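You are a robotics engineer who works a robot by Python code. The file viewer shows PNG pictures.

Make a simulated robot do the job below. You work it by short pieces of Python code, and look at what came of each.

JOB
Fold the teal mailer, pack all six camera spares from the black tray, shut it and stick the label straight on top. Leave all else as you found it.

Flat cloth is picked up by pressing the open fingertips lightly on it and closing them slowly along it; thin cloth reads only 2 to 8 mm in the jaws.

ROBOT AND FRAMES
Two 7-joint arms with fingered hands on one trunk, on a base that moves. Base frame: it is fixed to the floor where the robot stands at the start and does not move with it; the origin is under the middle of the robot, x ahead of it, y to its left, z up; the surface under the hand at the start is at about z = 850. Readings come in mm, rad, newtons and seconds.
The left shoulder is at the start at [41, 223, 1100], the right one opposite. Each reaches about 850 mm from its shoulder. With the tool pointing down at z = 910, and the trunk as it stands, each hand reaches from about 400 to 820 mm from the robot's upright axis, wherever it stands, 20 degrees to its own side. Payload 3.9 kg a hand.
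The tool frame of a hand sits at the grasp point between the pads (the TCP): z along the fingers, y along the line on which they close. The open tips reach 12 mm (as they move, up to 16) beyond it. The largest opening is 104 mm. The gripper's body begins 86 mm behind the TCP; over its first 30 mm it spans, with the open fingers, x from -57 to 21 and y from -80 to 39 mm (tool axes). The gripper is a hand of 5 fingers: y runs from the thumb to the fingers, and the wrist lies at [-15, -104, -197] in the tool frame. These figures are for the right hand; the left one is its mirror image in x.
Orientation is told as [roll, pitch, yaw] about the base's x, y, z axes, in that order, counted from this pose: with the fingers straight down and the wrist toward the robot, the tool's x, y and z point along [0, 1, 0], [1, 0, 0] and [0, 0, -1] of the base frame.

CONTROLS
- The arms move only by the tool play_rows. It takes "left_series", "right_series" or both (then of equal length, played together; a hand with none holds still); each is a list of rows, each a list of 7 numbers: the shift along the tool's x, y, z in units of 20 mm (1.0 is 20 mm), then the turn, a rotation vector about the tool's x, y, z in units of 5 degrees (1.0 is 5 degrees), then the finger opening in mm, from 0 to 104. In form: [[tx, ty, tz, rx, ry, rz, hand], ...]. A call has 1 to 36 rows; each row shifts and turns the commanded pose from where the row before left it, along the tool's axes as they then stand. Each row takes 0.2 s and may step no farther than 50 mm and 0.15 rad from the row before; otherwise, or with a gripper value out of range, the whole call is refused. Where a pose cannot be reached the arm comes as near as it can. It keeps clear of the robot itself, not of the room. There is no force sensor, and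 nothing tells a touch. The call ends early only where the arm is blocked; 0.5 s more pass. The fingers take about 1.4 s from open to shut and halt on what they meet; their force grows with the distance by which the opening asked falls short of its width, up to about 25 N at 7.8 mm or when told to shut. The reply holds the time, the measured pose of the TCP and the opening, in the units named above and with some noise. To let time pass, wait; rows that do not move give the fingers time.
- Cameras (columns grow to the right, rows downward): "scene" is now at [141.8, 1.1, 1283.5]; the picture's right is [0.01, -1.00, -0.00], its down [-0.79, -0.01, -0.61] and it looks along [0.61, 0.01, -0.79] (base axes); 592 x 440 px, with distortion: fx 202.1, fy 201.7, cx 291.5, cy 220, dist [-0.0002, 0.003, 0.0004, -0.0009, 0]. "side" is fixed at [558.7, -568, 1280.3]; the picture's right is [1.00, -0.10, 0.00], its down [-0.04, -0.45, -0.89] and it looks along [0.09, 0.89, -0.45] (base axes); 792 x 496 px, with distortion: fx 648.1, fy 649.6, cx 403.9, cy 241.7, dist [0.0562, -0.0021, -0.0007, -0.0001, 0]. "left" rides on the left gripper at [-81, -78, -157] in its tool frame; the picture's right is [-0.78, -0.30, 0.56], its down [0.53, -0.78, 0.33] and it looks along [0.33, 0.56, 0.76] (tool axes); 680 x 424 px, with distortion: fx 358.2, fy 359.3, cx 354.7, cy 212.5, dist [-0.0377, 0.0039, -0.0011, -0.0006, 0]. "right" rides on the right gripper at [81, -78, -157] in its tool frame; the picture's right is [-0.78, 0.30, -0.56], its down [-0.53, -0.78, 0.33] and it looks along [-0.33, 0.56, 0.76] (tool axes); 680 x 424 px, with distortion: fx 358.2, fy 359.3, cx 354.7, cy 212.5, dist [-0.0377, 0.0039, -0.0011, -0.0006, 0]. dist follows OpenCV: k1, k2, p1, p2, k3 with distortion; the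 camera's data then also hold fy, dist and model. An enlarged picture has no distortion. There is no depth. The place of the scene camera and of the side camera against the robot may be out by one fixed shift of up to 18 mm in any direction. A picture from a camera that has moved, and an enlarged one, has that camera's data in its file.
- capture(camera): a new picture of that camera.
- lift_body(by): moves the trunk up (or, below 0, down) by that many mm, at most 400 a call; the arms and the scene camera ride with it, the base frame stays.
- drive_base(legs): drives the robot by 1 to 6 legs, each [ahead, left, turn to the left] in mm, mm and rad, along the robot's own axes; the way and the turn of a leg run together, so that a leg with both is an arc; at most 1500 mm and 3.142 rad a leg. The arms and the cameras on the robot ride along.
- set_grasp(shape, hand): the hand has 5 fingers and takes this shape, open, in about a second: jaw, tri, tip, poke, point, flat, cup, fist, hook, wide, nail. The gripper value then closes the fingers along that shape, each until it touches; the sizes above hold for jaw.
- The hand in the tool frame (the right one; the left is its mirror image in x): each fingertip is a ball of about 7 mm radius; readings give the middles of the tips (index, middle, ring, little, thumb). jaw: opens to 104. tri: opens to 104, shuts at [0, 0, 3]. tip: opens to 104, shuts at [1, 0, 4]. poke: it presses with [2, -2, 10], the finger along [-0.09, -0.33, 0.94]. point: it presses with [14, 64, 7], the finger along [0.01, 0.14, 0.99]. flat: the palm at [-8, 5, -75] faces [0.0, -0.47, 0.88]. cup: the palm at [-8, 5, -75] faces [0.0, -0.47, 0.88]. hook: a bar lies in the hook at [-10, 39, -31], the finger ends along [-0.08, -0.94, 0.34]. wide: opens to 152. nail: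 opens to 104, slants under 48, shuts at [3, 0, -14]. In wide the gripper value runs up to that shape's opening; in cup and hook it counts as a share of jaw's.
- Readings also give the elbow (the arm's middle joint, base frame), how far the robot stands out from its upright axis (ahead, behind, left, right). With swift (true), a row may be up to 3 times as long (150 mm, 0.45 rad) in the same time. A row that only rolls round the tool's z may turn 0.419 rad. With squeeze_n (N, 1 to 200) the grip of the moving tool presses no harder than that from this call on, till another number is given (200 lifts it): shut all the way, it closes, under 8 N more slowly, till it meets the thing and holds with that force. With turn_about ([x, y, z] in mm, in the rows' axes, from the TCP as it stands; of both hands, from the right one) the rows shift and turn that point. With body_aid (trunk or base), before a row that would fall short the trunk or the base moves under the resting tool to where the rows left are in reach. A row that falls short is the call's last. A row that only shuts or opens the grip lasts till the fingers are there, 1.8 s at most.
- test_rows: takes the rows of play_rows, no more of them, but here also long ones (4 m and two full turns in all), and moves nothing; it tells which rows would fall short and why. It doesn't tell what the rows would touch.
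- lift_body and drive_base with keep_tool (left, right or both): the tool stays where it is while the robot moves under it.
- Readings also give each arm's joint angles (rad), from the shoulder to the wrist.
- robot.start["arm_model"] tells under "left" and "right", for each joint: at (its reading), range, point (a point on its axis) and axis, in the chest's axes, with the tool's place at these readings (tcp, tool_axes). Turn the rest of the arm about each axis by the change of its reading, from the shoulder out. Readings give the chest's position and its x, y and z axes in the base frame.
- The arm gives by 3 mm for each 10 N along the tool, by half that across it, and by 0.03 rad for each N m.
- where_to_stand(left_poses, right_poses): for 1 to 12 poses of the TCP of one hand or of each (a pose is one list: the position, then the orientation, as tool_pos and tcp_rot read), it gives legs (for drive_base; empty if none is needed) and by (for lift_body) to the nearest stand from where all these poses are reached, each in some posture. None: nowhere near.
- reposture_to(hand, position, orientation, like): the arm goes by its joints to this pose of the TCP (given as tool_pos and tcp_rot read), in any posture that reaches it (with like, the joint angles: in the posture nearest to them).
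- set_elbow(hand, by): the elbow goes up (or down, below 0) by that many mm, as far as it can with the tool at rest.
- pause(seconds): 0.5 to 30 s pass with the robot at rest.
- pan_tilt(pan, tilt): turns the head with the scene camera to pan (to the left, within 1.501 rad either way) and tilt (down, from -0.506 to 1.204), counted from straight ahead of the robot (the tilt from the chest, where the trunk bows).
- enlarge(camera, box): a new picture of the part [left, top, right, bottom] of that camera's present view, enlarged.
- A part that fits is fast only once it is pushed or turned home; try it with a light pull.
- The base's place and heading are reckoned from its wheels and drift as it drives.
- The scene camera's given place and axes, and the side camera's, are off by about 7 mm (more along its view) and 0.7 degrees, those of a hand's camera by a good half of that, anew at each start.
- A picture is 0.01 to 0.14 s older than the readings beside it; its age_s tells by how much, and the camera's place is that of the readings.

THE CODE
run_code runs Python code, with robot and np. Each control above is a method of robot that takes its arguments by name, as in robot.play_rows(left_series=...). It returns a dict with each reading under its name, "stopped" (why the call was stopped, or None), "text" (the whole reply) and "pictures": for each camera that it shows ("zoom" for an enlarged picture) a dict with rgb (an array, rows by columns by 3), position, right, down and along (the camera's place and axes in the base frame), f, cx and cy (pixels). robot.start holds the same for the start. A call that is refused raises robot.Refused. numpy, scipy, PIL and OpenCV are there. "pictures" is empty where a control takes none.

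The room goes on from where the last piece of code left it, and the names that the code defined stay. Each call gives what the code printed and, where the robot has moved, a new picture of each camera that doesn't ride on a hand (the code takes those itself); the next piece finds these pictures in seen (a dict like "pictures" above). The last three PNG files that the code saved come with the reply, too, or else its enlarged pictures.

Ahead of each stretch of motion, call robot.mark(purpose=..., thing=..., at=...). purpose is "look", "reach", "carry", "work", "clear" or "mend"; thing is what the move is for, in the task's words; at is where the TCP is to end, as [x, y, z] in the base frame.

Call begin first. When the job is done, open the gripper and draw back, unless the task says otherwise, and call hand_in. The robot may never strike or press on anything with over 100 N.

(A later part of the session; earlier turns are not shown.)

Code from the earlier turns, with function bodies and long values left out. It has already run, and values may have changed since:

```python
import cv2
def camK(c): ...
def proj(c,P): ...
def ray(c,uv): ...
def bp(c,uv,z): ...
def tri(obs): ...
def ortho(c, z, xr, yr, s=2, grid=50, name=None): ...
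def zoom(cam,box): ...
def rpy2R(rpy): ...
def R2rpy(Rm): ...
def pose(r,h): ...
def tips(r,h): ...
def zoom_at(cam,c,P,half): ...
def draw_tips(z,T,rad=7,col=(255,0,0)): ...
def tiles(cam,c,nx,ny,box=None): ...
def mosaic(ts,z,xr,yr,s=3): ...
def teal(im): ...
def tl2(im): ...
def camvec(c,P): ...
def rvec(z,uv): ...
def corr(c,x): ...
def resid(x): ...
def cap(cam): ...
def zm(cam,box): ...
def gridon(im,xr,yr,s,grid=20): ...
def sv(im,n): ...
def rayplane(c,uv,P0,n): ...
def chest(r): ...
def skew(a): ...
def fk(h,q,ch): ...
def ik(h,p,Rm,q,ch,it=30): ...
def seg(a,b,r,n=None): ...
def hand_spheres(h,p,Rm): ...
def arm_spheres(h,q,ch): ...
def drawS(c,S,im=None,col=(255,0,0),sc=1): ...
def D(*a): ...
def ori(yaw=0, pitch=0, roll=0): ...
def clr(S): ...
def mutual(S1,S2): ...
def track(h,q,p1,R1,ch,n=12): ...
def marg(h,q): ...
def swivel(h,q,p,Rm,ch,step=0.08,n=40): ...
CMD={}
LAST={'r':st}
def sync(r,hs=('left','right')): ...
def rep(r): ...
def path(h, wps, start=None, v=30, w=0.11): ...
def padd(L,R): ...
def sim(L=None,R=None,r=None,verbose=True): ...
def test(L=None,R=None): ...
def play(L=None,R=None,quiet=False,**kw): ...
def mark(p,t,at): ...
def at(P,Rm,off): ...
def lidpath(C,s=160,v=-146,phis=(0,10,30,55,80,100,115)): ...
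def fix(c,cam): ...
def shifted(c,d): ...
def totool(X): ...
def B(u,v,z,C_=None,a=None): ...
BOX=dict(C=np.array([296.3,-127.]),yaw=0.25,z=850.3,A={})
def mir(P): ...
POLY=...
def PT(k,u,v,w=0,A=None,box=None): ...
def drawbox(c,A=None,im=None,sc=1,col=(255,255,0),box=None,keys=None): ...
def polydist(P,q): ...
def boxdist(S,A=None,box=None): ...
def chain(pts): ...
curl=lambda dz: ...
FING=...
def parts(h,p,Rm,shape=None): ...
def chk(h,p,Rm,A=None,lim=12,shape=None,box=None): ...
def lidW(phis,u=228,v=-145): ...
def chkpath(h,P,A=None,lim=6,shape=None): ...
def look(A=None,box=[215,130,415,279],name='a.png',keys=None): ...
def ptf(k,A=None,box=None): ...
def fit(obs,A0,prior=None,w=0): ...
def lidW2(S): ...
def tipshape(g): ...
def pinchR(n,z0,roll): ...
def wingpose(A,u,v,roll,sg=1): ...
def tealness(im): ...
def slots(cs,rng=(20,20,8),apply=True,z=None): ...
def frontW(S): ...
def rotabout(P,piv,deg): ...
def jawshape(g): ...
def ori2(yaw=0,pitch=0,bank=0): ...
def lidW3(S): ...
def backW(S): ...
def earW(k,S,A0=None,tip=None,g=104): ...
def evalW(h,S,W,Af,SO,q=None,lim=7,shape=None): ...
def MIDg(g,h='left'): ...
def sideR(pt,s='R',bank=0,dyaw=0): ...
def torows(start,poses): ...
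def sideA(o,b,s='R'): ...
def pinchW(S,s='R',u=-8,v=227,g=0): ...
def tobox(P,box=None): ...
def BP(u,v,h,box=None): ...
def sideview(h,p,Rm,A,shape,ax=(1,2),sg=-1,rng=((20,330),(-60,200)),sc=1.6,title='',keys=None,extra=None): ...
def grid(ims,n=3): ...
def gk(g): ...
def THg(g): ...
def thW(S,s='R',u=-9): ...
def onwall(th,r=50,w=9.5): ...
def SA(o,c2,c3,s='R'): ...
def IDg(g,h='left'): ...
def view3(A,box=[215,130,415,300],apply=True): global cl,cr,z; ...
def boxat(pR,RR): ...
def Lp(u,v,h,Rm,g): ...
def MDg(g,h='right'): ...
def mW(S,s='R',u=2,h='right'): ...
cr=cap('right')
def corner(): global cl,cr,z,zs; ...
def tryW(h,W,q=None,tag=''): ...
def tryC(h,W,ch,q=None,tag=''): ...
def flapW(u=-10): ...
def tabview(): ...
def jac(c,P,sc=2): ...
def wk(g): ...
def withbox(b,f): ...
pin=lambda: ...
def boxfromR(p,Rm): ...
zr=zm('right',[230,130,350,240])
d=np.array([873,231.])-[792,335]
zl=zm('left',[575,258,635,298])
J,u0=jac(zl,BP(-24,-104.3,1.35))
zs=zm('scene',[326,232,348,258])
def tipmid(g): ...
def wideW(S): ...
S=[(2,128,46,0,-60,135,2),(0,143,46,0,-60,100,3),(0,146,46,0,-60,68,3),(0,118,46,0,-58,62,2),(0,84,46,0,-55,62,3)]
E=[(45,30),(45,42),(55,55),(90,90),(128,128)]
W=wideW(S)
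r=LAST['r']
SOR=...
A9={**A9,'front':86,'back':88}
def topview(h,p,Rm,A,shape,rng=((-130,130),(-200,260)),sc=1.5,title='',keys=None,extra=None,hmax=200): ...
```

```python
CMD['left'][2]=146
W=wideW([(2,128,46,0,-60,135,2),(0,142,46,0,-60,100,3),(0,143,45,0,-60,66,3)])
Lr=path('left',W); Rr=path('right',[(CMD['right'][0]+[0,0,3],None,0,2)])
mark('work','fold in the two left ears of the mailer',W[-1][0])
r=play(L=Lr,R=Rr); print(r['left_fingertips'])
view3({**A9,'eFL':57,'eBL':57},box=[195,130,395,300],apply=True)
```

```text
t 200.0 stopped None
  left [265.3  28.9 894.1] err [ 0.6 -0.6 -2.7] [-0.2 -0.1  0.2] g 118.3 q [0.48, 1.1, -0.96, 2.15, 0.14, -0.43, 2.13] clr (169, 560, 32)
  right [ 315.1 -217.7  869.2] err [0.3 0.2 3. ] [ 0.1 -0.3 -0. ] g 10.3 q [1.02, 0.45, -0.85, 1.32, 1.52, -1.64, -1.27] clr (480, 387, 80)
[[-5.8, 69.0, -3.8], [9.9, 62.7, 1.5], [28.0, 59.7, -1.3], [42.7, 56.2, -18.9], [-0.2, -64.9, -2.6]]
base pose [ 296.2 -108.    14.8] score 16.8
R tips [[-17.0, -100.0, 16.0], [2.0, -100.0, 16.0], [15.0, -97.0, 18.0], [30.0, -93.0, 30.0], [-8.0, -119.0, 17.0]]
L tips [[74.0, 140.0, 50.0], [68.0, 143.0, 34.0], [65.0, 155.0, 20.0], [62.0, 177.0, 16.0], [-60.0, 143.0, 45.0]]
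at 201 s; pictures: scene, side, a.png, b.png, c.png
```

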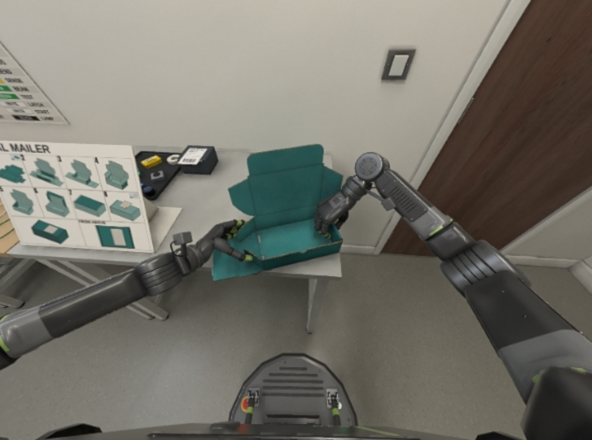

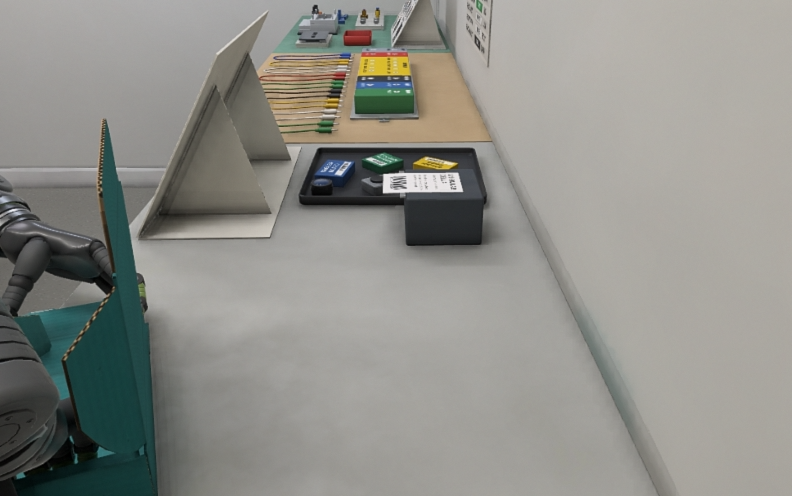

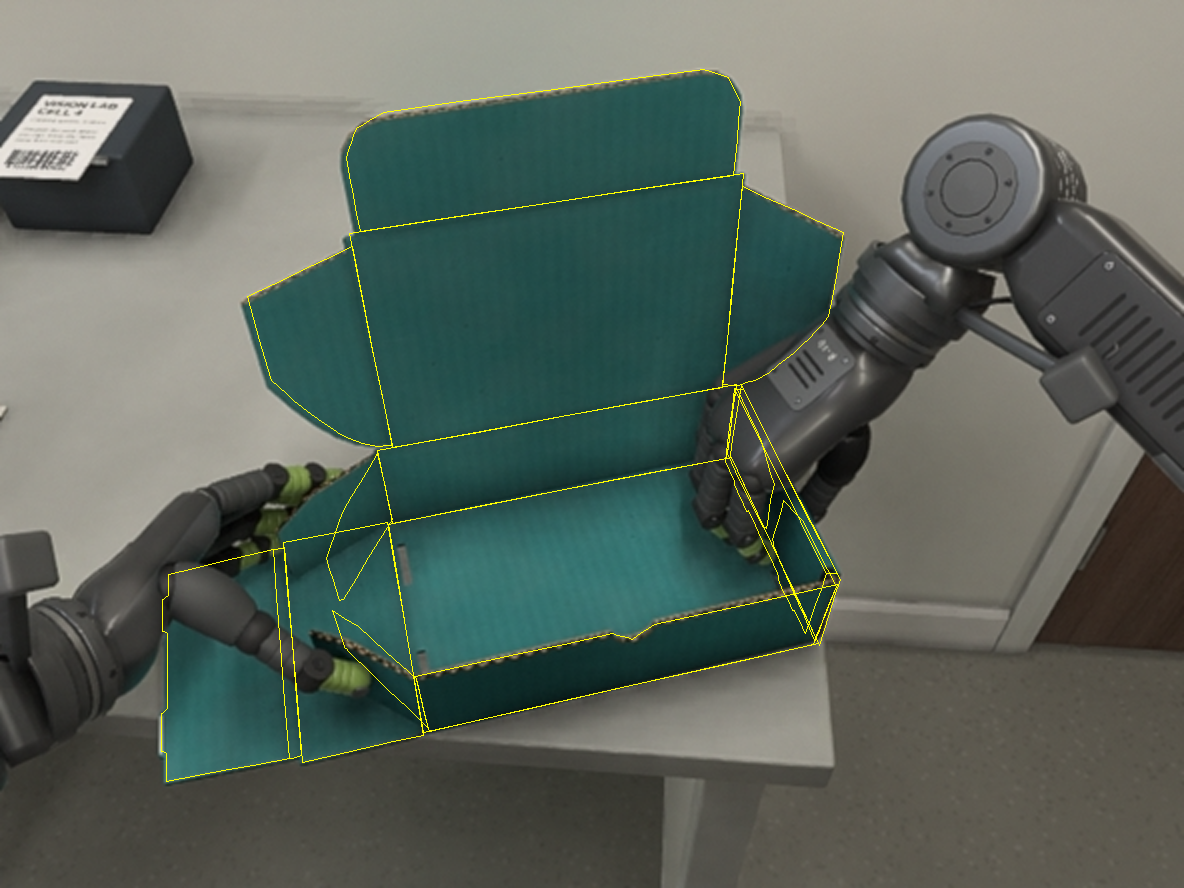

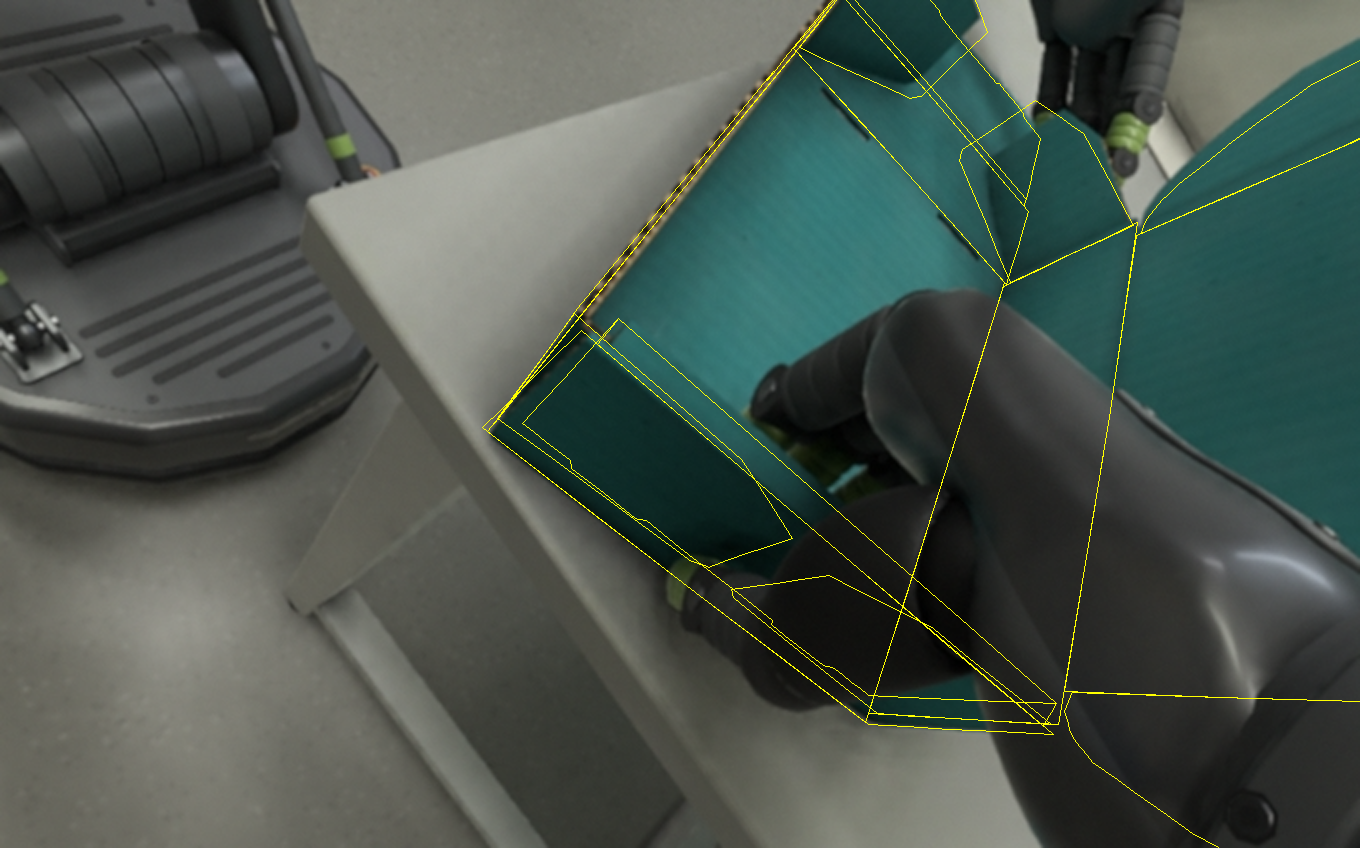

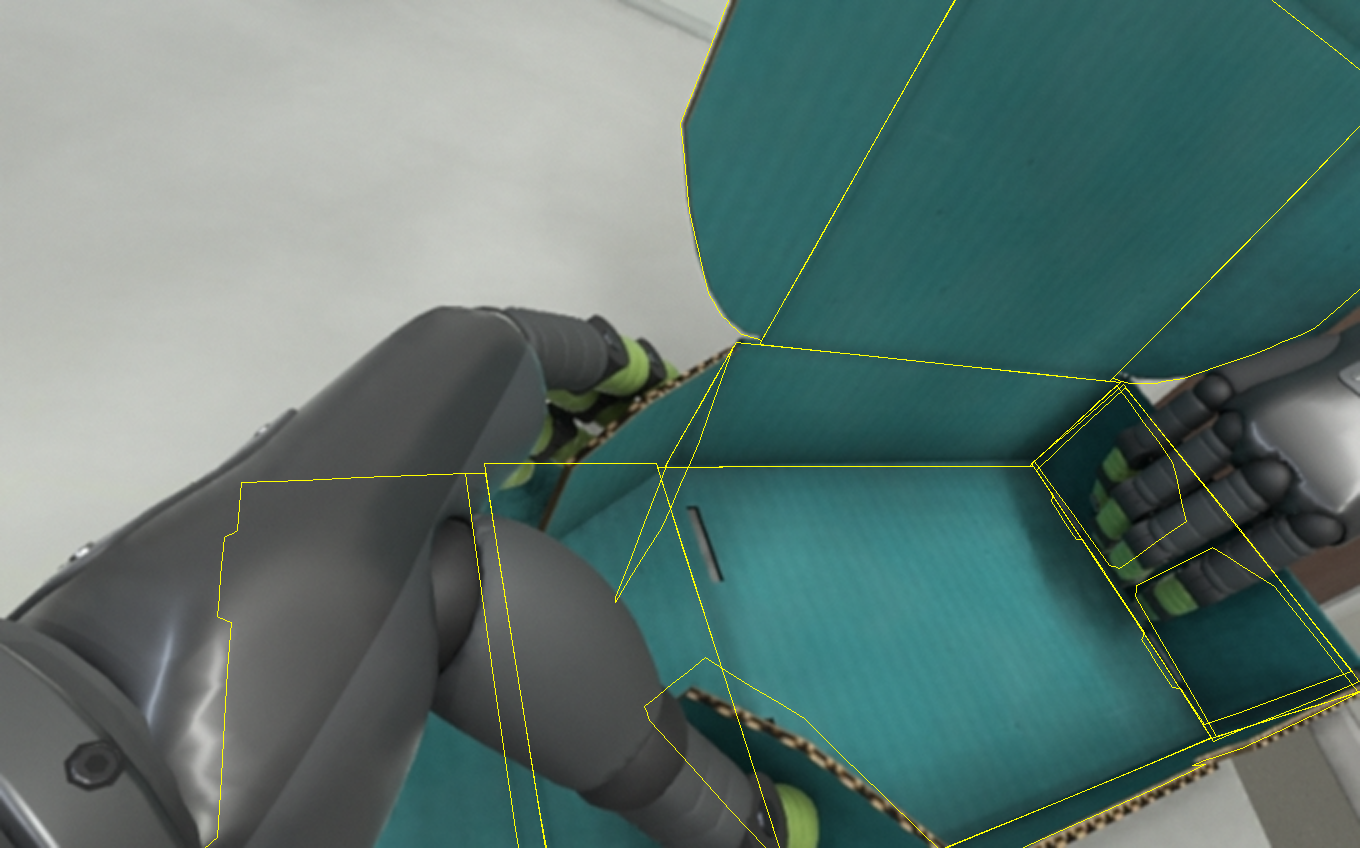

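```python
import inspect, time
r=robot.capture(camera='scene')
print(r['text'][:3000])
z=zm('scene',[195,130,395,300]); sv(z['rgb'],'a.png')
cl=cap('left'); sv(cl['rgb'],'b.png')
cs=cap('side'); sv(cs['rgb'],'c.png')
```

```text
taken
at 202 s; pictures: a.png, b.png, c.png
```

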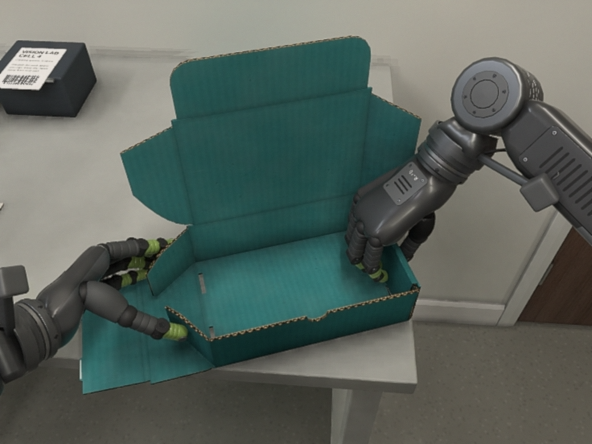

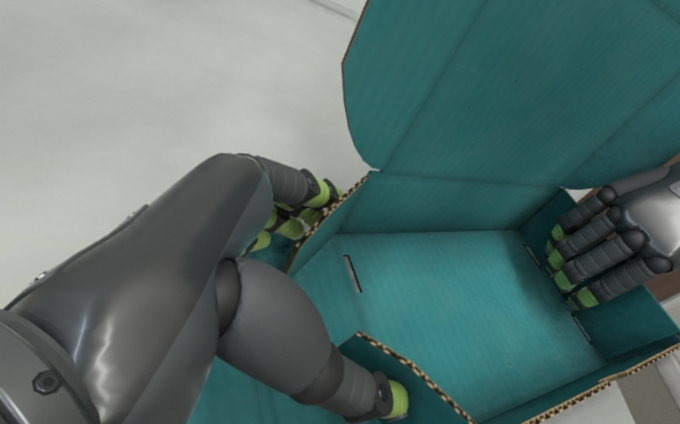

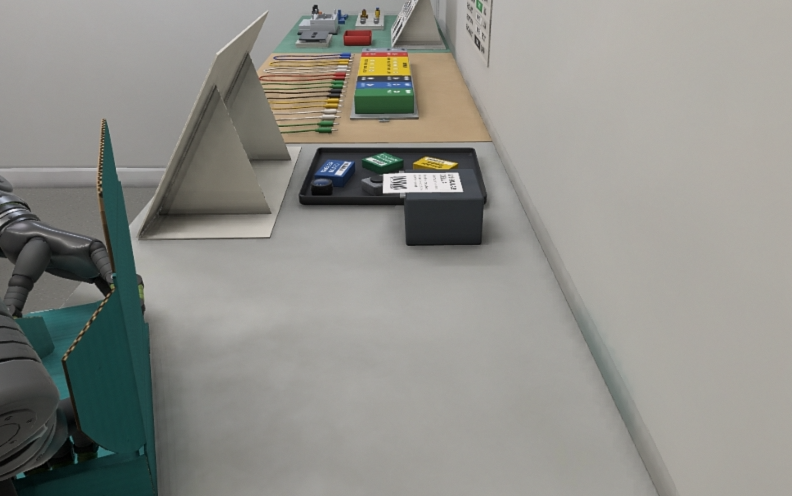

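```python
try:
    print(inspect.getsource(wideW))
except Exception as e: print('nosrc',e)
r=LAST['r']
print({k:(v if k not in('text','pictures') else '...') for k,v in r.items()})
print(BOX, A9)
print(CMD)
W=wideW([(0,118,46,0,-58,62),(0,89,45,0,-55,62)])
for w in W: print(np.round(w[0],1), np.round(tobox(w[0]),1), w[2:])
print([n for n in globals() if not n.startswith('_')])
```

```text
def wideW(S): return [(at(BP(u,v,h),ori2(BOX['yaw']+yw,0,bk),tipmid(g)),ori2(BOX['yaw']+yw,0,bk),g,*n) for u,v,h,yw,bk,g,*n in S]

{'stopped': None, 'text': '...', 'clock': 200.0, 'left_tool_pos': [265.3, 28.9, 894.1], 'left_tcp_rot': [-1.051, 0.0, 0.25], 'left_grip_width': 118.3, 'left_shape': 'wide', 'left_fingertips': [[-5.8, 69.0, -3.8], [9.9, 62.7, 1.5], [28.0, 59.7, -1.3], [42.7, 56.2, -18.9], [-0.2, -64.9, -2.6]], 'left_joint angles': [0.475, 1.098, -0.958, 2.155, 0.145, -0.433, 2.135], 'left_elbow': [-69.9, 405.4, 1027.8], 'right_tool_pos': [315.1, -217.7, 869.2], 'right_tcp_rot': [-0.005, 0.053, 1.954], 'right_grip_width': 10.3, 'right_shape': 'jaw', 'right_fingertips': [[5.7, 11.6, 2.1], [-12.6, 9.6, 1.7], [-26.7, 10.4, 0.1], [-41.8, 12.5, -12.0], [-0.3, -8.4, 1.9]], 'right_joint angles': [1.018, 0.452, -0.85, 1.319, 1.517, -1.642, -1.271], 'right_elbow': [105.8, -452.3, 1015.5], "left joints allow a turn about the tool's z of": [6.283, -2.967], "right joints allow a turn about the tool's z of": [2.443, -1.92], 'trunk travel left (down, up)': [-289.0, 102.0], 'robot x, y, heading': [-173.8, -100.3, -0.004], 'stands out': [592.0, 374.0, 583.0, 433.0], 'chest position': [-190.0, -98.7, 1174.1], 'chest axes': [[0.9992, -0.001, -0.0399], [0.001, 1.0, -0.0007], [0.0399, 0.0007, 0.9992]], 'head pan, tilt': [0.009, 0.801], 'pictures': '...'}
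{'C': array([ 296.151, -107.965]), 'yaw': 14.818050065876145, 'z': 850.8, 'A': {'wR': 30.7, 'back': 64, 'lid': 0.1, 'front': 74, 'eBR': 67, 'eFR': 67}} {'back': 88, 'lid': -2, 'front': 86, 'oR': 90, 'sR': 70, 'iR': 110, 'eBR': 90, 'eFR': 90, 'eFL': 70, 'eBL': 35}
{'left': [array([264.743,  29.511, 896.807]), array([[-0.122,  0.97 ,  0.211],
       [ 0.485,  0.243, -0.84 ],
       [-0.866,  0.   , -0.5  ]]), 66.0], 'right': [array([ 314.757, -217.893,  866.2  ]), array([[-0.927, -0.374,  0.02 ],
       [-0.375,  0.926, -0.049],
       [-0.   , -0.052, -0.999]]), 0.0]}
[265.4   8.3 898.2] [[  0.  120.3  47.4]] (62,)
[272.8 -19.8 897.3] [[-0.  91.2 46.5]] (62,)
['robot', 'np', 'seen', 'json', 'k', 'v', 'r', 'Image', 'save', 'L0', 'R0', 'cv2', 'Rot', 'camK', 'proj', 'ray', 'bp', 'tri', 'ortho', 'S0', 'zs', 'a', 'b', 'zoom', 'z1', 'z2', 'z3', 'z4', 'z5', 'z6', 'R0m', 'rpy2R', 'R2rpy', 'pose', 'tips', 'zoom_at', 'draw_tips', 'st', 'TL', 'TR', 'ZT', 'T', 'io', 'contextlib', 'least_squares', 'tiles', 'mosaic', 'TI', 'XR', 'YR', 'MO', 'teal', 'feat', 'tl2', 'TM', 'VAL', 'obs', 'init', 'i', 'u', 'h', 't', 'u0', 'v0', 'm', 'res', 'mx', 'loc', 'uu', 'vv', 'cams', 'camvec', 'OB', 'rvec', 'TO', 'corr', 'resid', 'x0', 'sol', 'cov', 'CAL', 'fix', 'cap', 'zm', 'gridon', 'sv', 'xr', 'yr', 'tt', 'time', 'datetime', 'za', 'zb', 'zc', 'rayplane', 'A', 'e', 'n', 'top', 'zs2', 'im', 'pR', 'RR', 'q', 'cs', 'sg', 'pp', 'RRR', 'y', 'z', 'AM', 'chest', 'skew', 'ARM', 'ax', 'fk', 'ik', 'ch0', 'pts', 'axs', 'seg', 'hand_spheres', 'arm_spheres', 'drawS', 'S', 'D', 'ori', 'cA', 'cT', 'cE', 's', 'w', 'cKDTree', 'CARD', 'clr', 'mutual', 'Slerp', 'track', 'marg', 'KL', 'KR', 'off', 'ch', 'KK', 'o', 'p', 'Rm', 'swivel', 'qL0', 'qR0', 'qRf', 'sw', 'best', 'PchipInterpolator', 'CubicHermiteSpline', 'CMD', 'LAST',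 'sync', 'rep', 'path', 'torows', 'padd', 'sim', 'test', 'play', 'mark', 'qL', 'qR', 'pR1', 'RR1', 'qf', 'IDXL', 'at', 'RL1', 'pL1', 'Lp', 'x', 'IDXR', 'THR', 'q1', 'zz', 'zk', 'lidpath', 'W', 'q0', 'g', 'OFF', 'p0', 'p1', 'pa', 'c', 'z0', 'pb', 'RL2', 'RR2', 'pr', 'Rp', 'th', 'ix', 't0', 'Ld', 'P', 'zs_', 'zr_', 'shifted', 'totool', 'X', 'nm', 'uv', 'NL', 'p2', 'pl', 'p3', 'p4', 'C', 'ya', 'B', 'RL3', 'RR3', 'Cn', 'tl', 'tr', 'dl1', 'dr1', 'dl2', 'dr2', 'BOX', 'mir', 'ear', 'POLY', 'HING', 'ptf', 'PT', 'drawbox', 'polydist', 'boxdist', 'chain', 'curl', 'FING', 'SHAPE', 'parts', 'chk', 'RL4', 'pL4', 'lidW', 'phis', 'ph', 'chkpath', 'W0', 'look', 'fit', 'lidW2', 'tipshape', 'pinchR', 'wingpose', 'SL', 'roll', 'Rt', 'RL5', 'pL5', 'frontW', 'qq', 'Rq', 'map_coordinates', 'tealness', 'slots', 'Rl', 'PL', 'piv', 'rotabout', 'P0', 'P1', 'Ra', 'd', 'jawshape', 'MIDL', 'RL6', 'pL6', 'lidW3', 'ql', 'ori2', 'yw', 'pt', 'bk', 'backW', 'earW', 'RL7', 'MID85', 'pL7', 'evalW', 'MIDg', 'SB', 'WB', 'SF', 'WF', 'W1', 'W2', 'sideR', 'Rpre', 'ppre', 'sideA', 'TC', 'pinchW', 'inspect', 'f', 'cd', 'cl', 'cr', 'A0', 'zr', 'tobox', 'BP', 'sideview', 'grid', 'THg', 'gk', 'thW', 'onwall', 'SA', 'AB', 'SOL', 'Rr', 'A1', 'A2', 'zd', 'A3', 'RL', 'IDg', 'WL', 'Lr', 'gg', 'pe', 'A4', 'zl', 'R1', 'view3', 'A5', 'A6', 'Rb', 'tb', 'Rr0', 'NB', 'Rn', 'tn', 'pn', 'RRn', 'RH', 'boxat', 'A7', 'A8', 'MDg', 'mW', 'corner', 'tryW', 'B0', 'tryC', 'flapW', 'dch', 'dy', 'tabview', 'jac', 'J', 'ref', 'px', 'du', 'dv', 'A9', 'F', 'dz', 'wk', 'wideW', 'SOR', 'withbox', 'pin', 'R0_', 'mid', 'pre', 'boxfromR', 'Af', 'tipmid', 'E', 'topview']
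at 202 s; pictures: none, as the robot has not moved
```

```python
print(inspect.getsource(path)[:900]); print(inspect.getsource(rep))
W=wideW([(0,137,46,0,-60,62,14)])
L=path('left',W)
mark('work','left ears of the mailer',W[-1][0])
r=play(L=L)
print(tobox(tips(r,'left')).round(0))
z=zm('scene',[195,130,395,300]); sv(z['rgb'],'a.png')
cl=cap('left'); sv(cl['rgb'],'b.png')
```

```text
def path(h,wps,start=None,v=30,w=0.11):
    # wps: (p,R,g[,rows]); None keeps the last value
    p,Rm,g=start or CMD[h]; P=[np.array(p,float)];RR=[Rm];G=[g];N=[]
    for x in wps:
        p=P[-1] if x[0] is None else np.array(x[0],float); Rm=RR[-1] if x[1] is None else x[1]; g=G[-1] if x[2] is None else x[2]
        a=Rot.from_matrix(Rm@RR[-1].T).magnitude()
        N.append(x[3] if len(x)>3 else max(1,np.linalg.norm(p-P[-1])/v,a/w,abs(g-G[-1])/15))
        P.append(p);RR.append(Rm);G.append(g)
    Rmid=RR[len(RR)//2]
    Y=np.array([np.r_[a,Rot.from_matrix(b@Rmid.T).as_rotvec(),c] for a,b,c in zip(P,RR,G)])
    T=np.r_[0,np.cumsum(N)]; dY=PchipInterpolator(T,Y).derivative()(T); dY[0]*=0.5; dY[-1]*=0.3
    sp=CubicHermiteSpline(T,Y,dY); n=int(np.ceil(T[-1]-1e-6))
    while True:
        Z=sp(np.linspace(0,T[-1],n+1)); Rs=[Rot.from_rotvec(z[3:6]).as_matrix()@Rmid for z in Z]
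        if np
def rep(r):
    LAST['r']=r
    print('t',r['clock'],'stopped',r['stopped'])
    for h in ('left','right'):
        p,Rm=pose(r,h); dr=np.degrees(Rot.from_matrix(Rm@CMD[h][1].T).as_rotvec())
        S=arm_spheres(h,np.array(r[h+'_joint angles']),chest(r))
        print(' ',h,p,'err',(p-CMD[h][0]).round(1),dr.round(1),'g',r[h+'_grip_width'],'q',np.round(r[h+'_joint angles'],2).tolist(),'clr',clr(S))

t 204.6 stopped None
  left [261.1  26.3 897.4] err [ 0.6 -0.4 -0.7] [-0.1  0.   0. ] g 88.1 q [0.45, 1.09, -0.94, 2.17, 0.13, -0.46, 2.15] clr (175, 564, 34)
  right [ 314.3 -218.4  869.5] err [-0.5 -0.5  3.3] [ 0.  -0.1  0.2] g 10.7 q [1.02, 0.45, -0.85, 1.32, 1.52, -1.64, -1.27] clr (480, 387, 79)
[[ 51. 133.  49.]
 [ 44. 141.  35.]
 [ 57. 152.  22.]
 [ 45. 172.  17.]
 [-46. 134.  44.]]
at 205 s; pictures: scene, side, a.png, b.png
```

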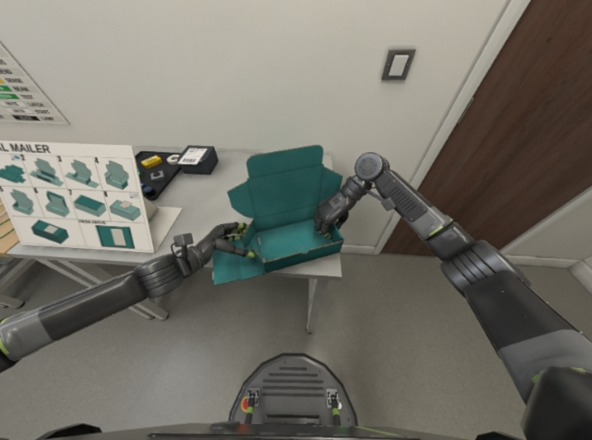

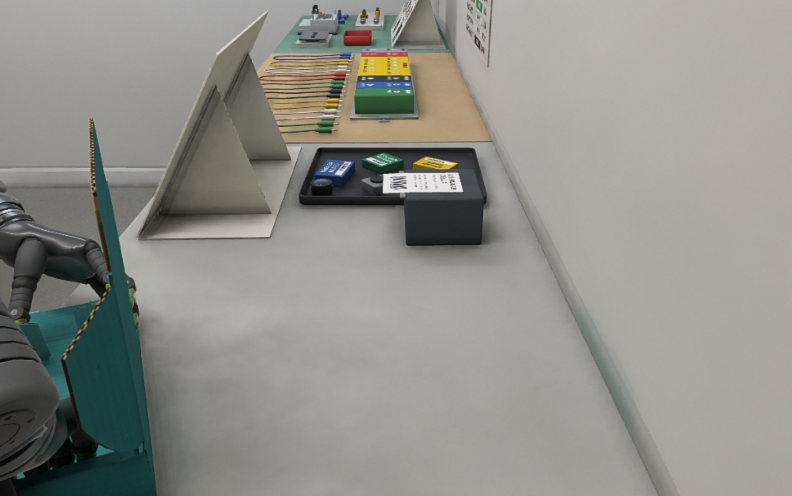

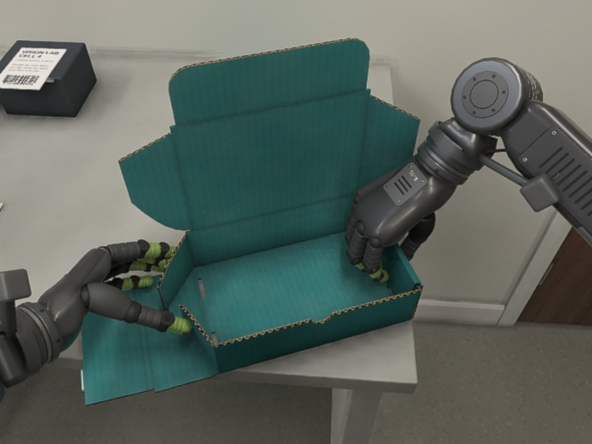

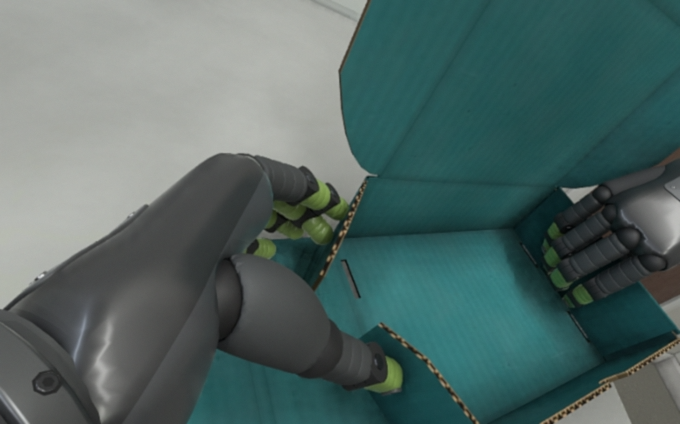

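```python
A9.update(eFL=58,eBL=58)
view3(A9,[195,130,395,300])
```

```text
base pose [ 290.2 -108.6   17.6] score 11.6
R tips [[-16.0, -102.0, 17.0], [2.0, -100.0, 17.0], [17.0, -101.0, 18.0], [30.0, -96.0, 30.0], [-8.0, -120.0, 18.0]]
L tips [[64.0, 129.0, 49.0], [56.0, 138.0, 35.0], [71.0, 148.0, 22.0], [59.0, 169.0, 17.0], [-34.0, 135.0, 44.0]]
at 205 s; pictures: a.png, b.png, c.png
```

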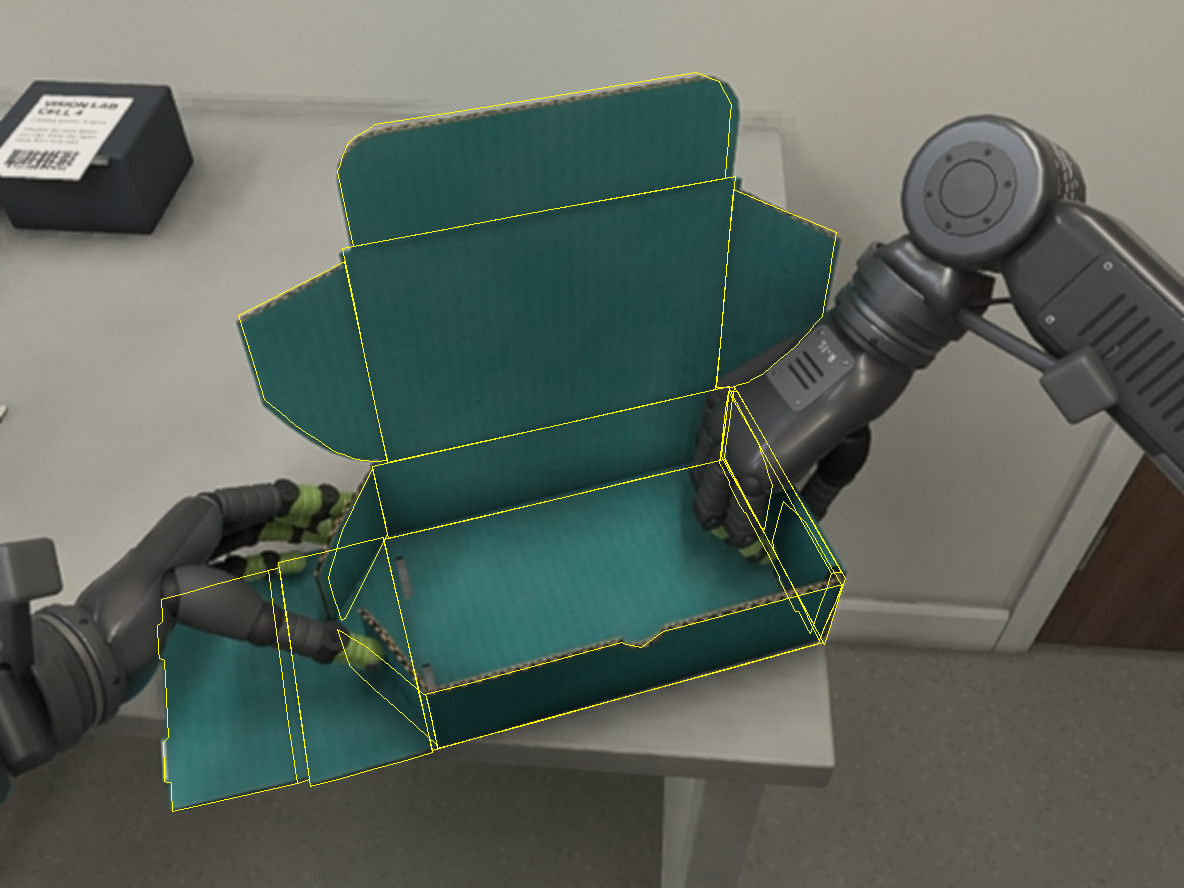

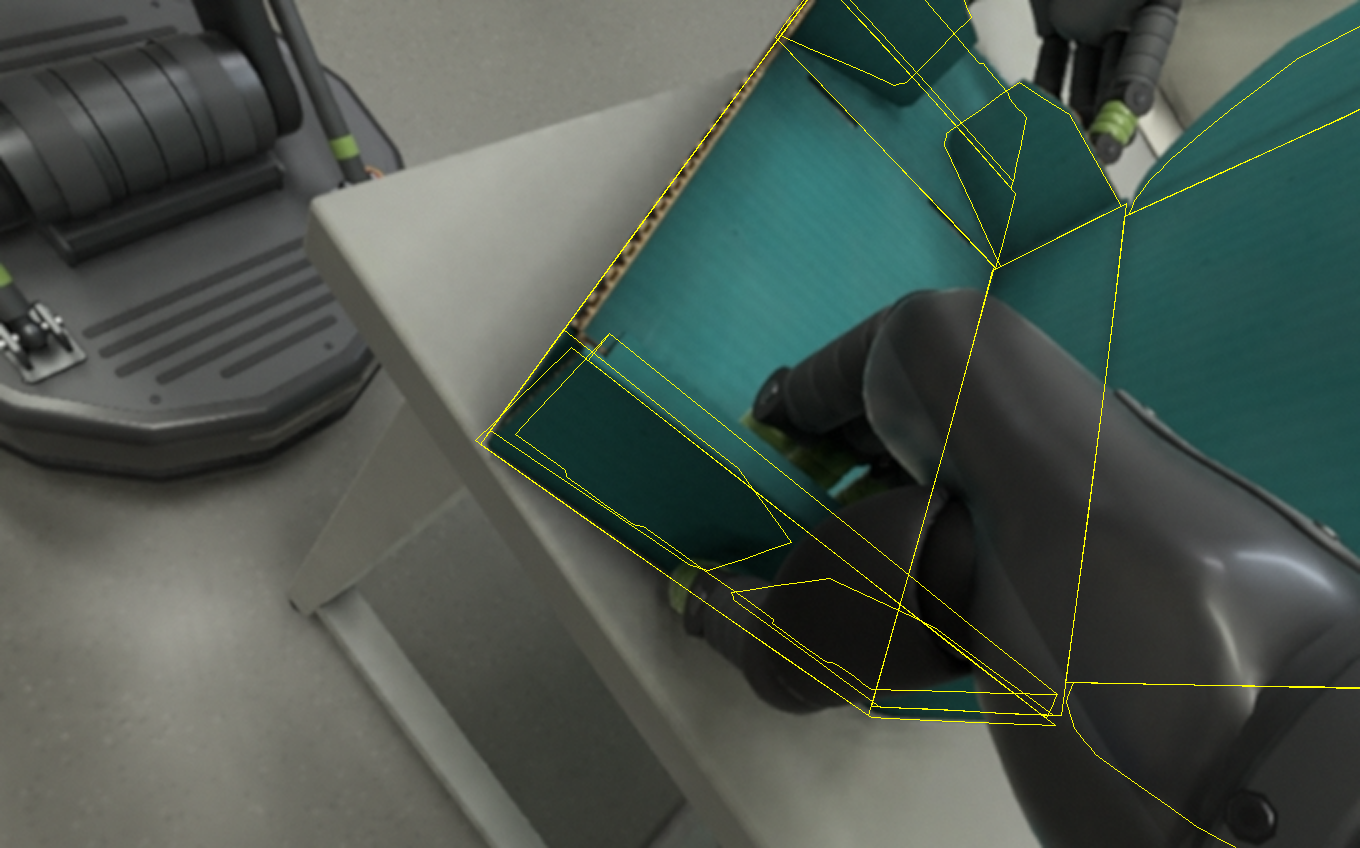

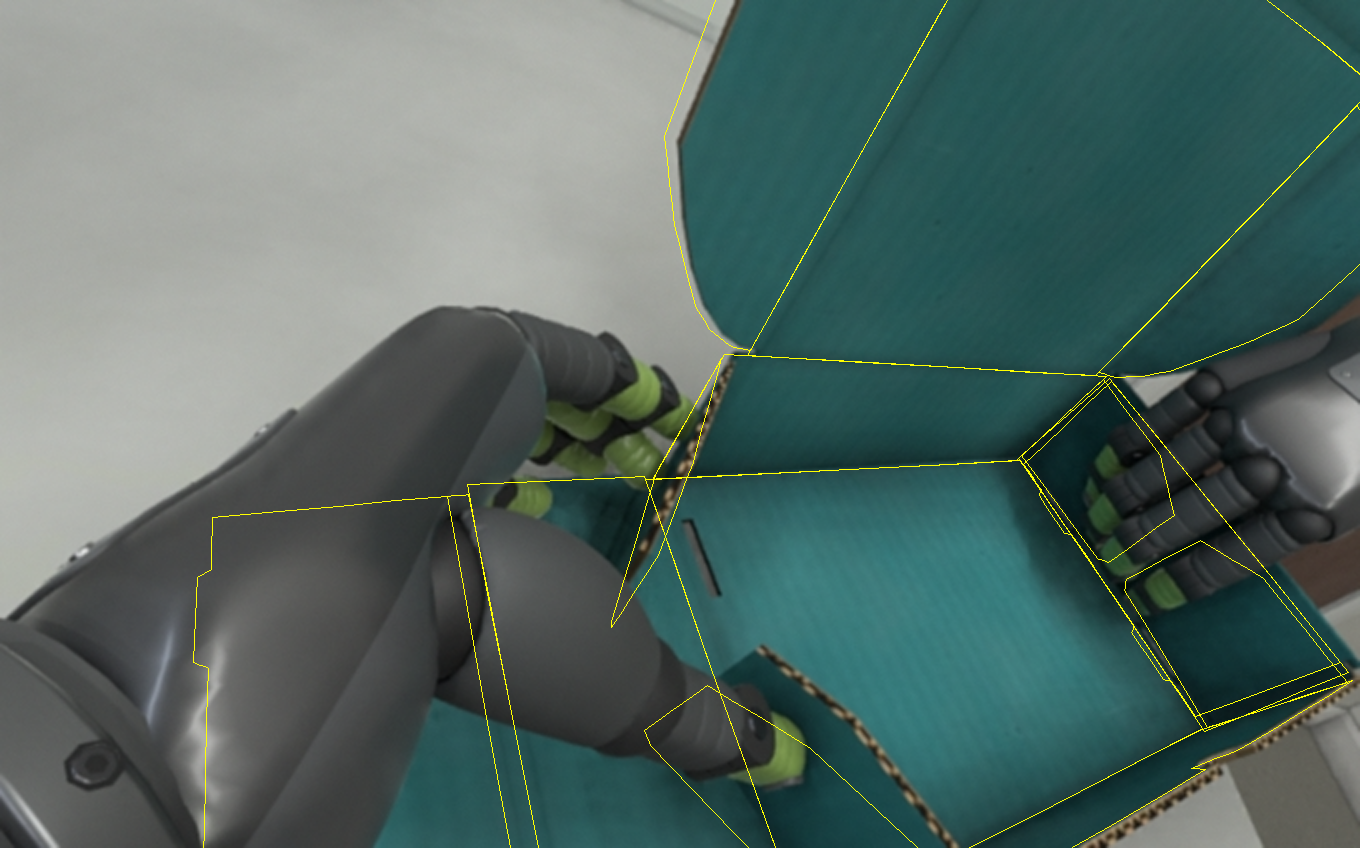

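```python
W=wideW([(2,138,46,0,-60,62,7),(0,126,46,0,-59,62,6)])
L=path('left',W)
mark('work','left ears of the mailer',W[-1][0])
r=play(L=L)
A9.update(eFL=85,eBL=85)
view3(A9,[195,130,395,300])
```

```text
t 207.7 stopped None
  left [251.   12.1 898.7] err [-0.3 -1.6  0.5] [-0.2 -0.1  0.3] g 80.2 q [0.39, 1.04, -0.91, 2.24, 0.05, -0.6, 2.17] clr (200, 577, 35)
  right [ 314.3 -218.8  868.6] err [-0.5 -0.9  2.4] [-0.  -0.1  0.2] g 10.3 q [1.02, 0.45, -0.85, 1.32, 1.52, -1.64, -1.28] clr (481, 387, 79)
base pose [ 295.4 -107.1   20.8] score 10.3
R tips [[-27.0, -101.0, 16.0], [-9.0, -100.0, 16.0], [6.0, -101.0, 17.0], [20.0, -97.0, 29.0], [-21.0, -119.0, 16.0]]
L tips [[45.0, 117.0, 50.0], [41.0, 127.0, 37.0], [58.0, 138.0, 24.0], [45.0, 157.0, 18.0], [-40.0, 125.0, 44.0]]
at 208 s; pictures: scene, side, a.png, b.png, c.png
```

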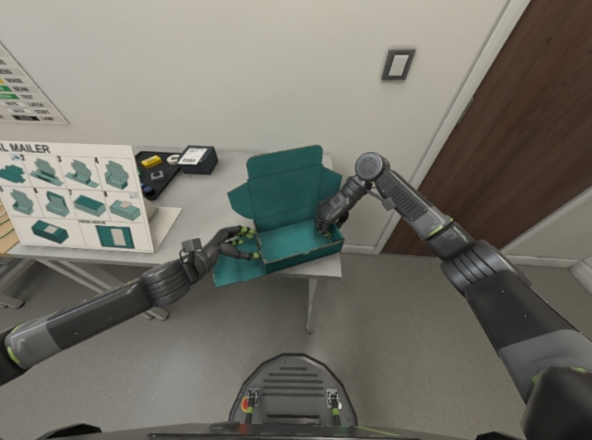

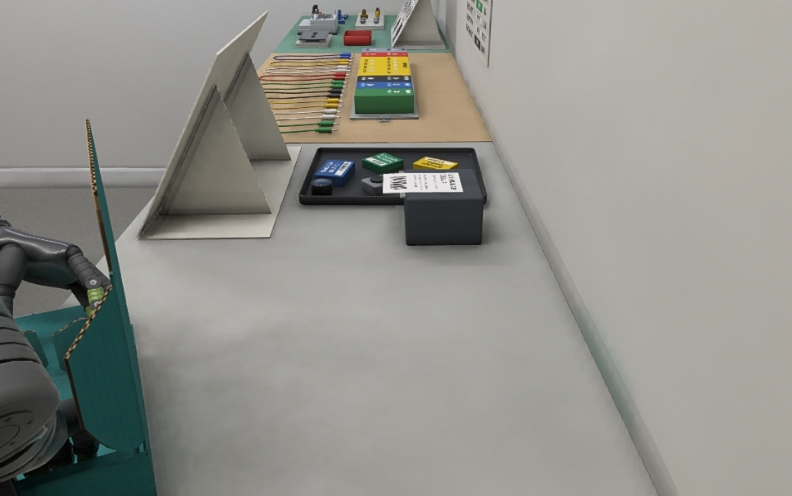

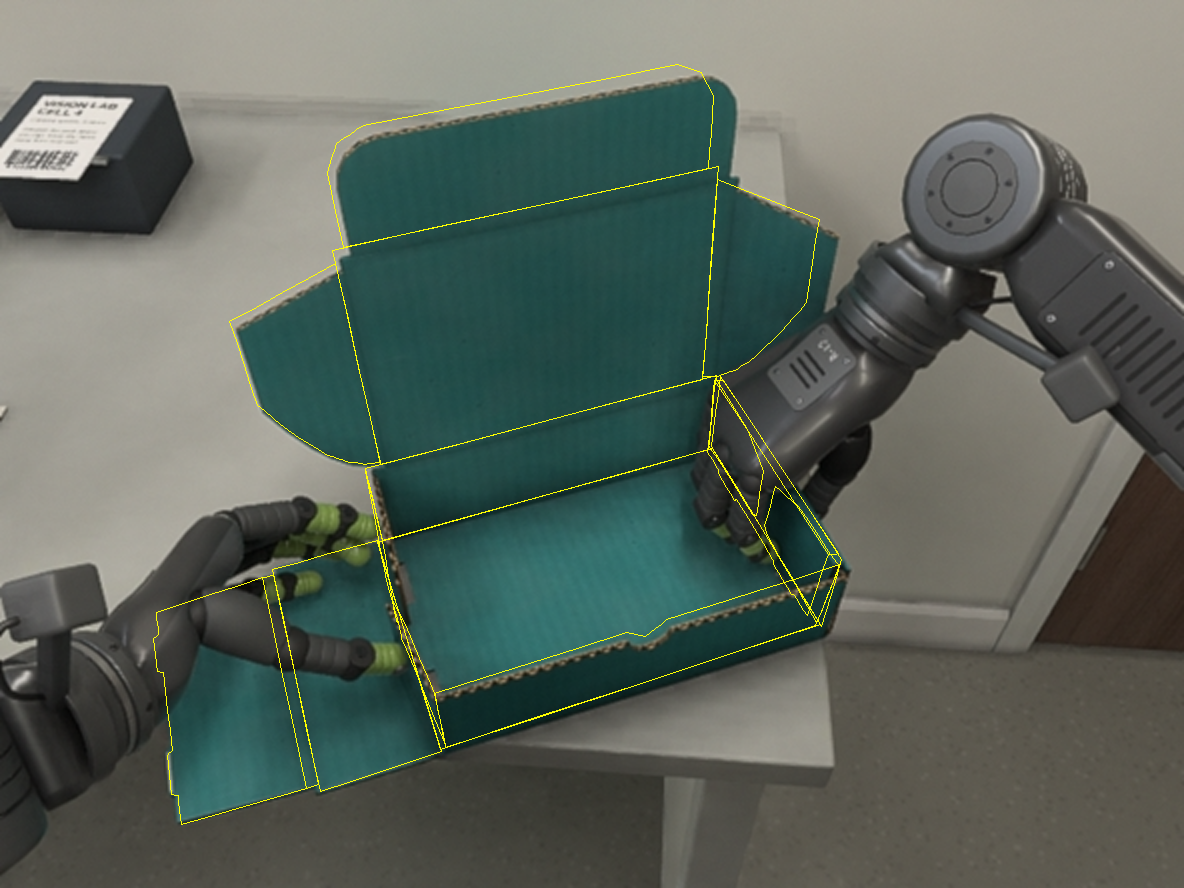

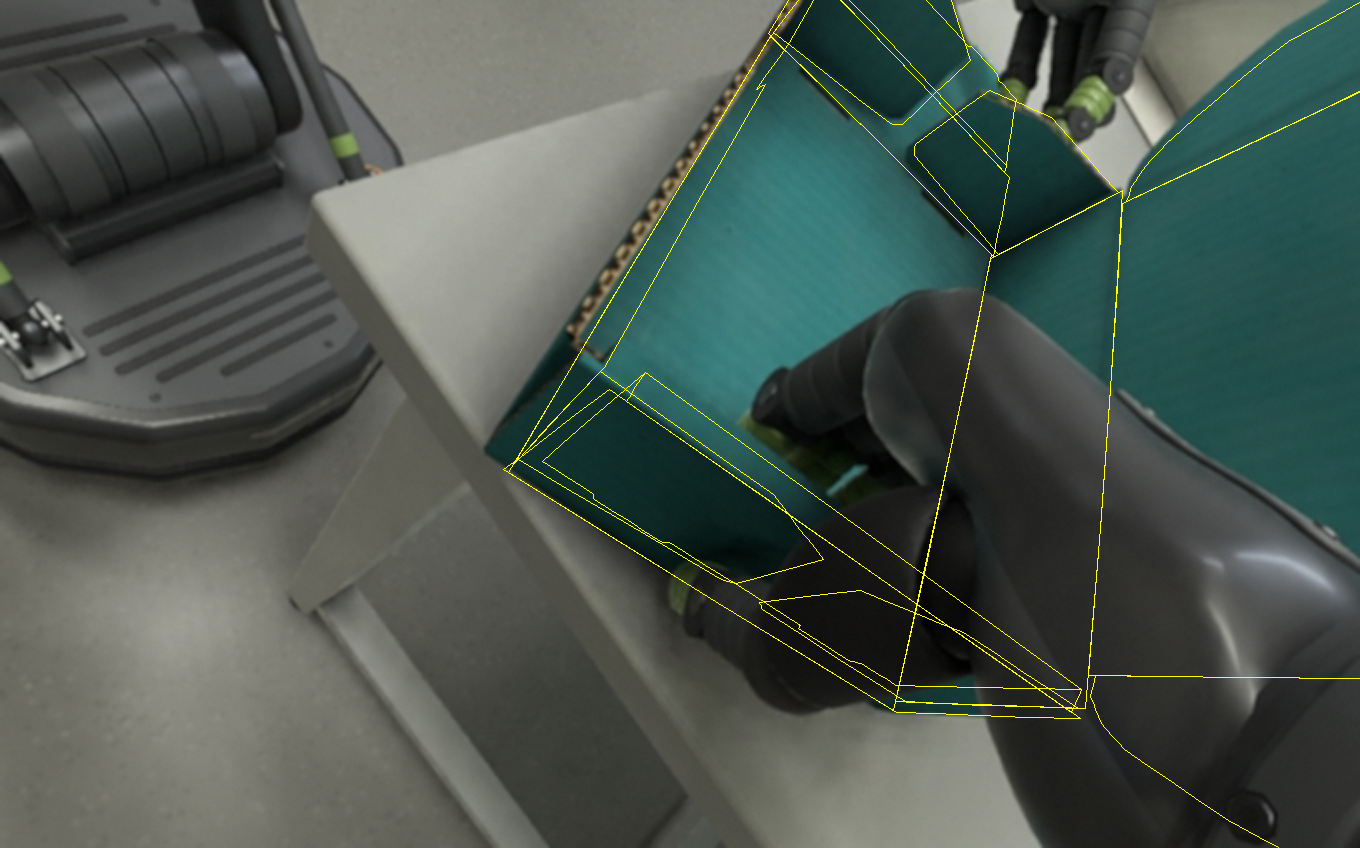

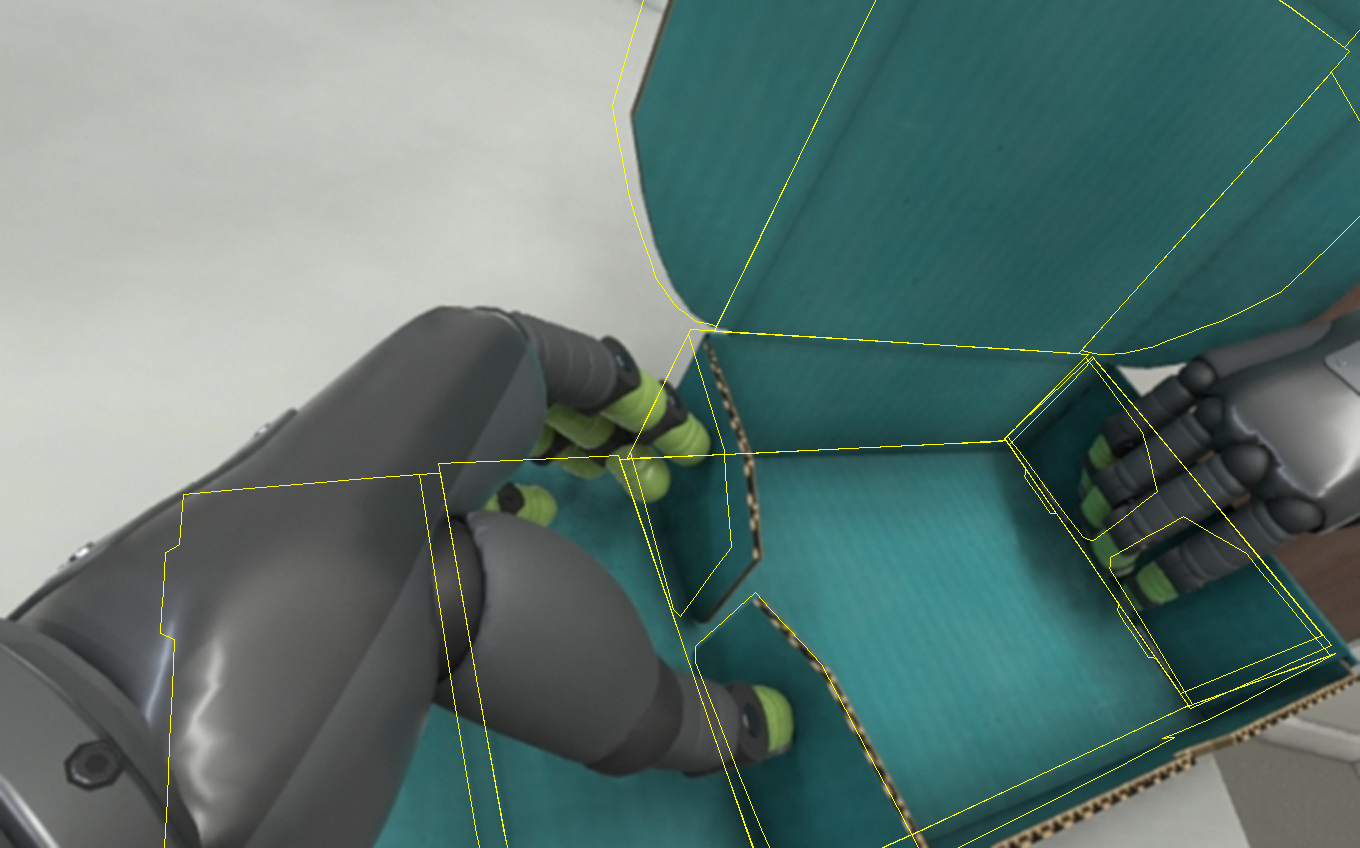

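```python
BOX.update(C=np.array([289.,-110.]),yaw=18.3)
O=[(z,2,[('base',-73.5,-113.3,831,636),('iL',-71,247,181,820),('base',-73.5,113.3,440,749),('oL',-75,177.7,322,792),('wL',277,156.5,236,331),('lid',282.5,-101.3,738,178),('lid',282.5,101.3,340,259)]),
   (cr,2,[('base',-73.5,-113.3,485,452)])]
print(POLY['iL'],POLY['wL'],POLY['eBL'],POLY['tuck'])
F=fit(O,{'dx':0,'dy':0,'dyaw':0,'back':88,'lid':-2})
def applyF(F):
    BOX['C']=BOX['C']+[F.get('dx',0),F.get('dy',0)]; BOX['yaw']+=F.get('dyaw',0)
    return {k:v for k,v in F.items() if k not in('dx','dy','dyaw','dz','tx','ty')}
A9.update(applyF(F)); print(BOX)
print(tobox(tips(LAST['r'],'left')).round(0)); print(tobox(tips(LAST['r'],'right')).round(0))
sv(drawbox(z,A9,sc=2),'a.png')
```

```text
[(-71, 184.3), (71, 184.3), (68, 247), (52, 247), (50, 250), (27, 250), (25, 247), (-25, 247), (-27, 250), (-50, 250), (-52, 247), (-68, 247)] [(140.5, 101.3), (142, 110), (148, 120), (156, 128.5), (180, 145), (202, 156.5), (256, 156.5), (275, 101.3)] [(77.5, 110.3), (77.5, 175), (81, 179), (120.5, 179), (133, 155), (136.5, 110.3)] [(282.5, -96), (322, -96), (335, -89), (341, -76), (341, 76), (335, 89), (322, 96), (282.5, 96)]
{'dx': 2.8, 'dy': -1.1, 'dyaw': 0.6, 'back': 98.9, 'lid': -15.3} rms 4.69 max 17.9
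{'C': array([ 291.8, -111.1]), 'yaw': 18.900000000000002, 'z': 850.8, 'A': {'wR': 30.7, 'back': 64, 'lid': 0.1, 'front': 74, 'eBR': 67, 'eFR': 67}}
[[ 46. 121.  50.]
 [ 41. 131.  37.]
 [ 58. 142.  24.]
 [ 44. 161.  18.]
 [-40. 127.  44.]]
[[ -19.  -99.   16.]
 [  -1.  -98.   16.]
 [  14.  -99.   17.]
 [  27.  -94.   29.]
 [ -12. -117.   16.]]
at 208 s; pictures: a.png
```

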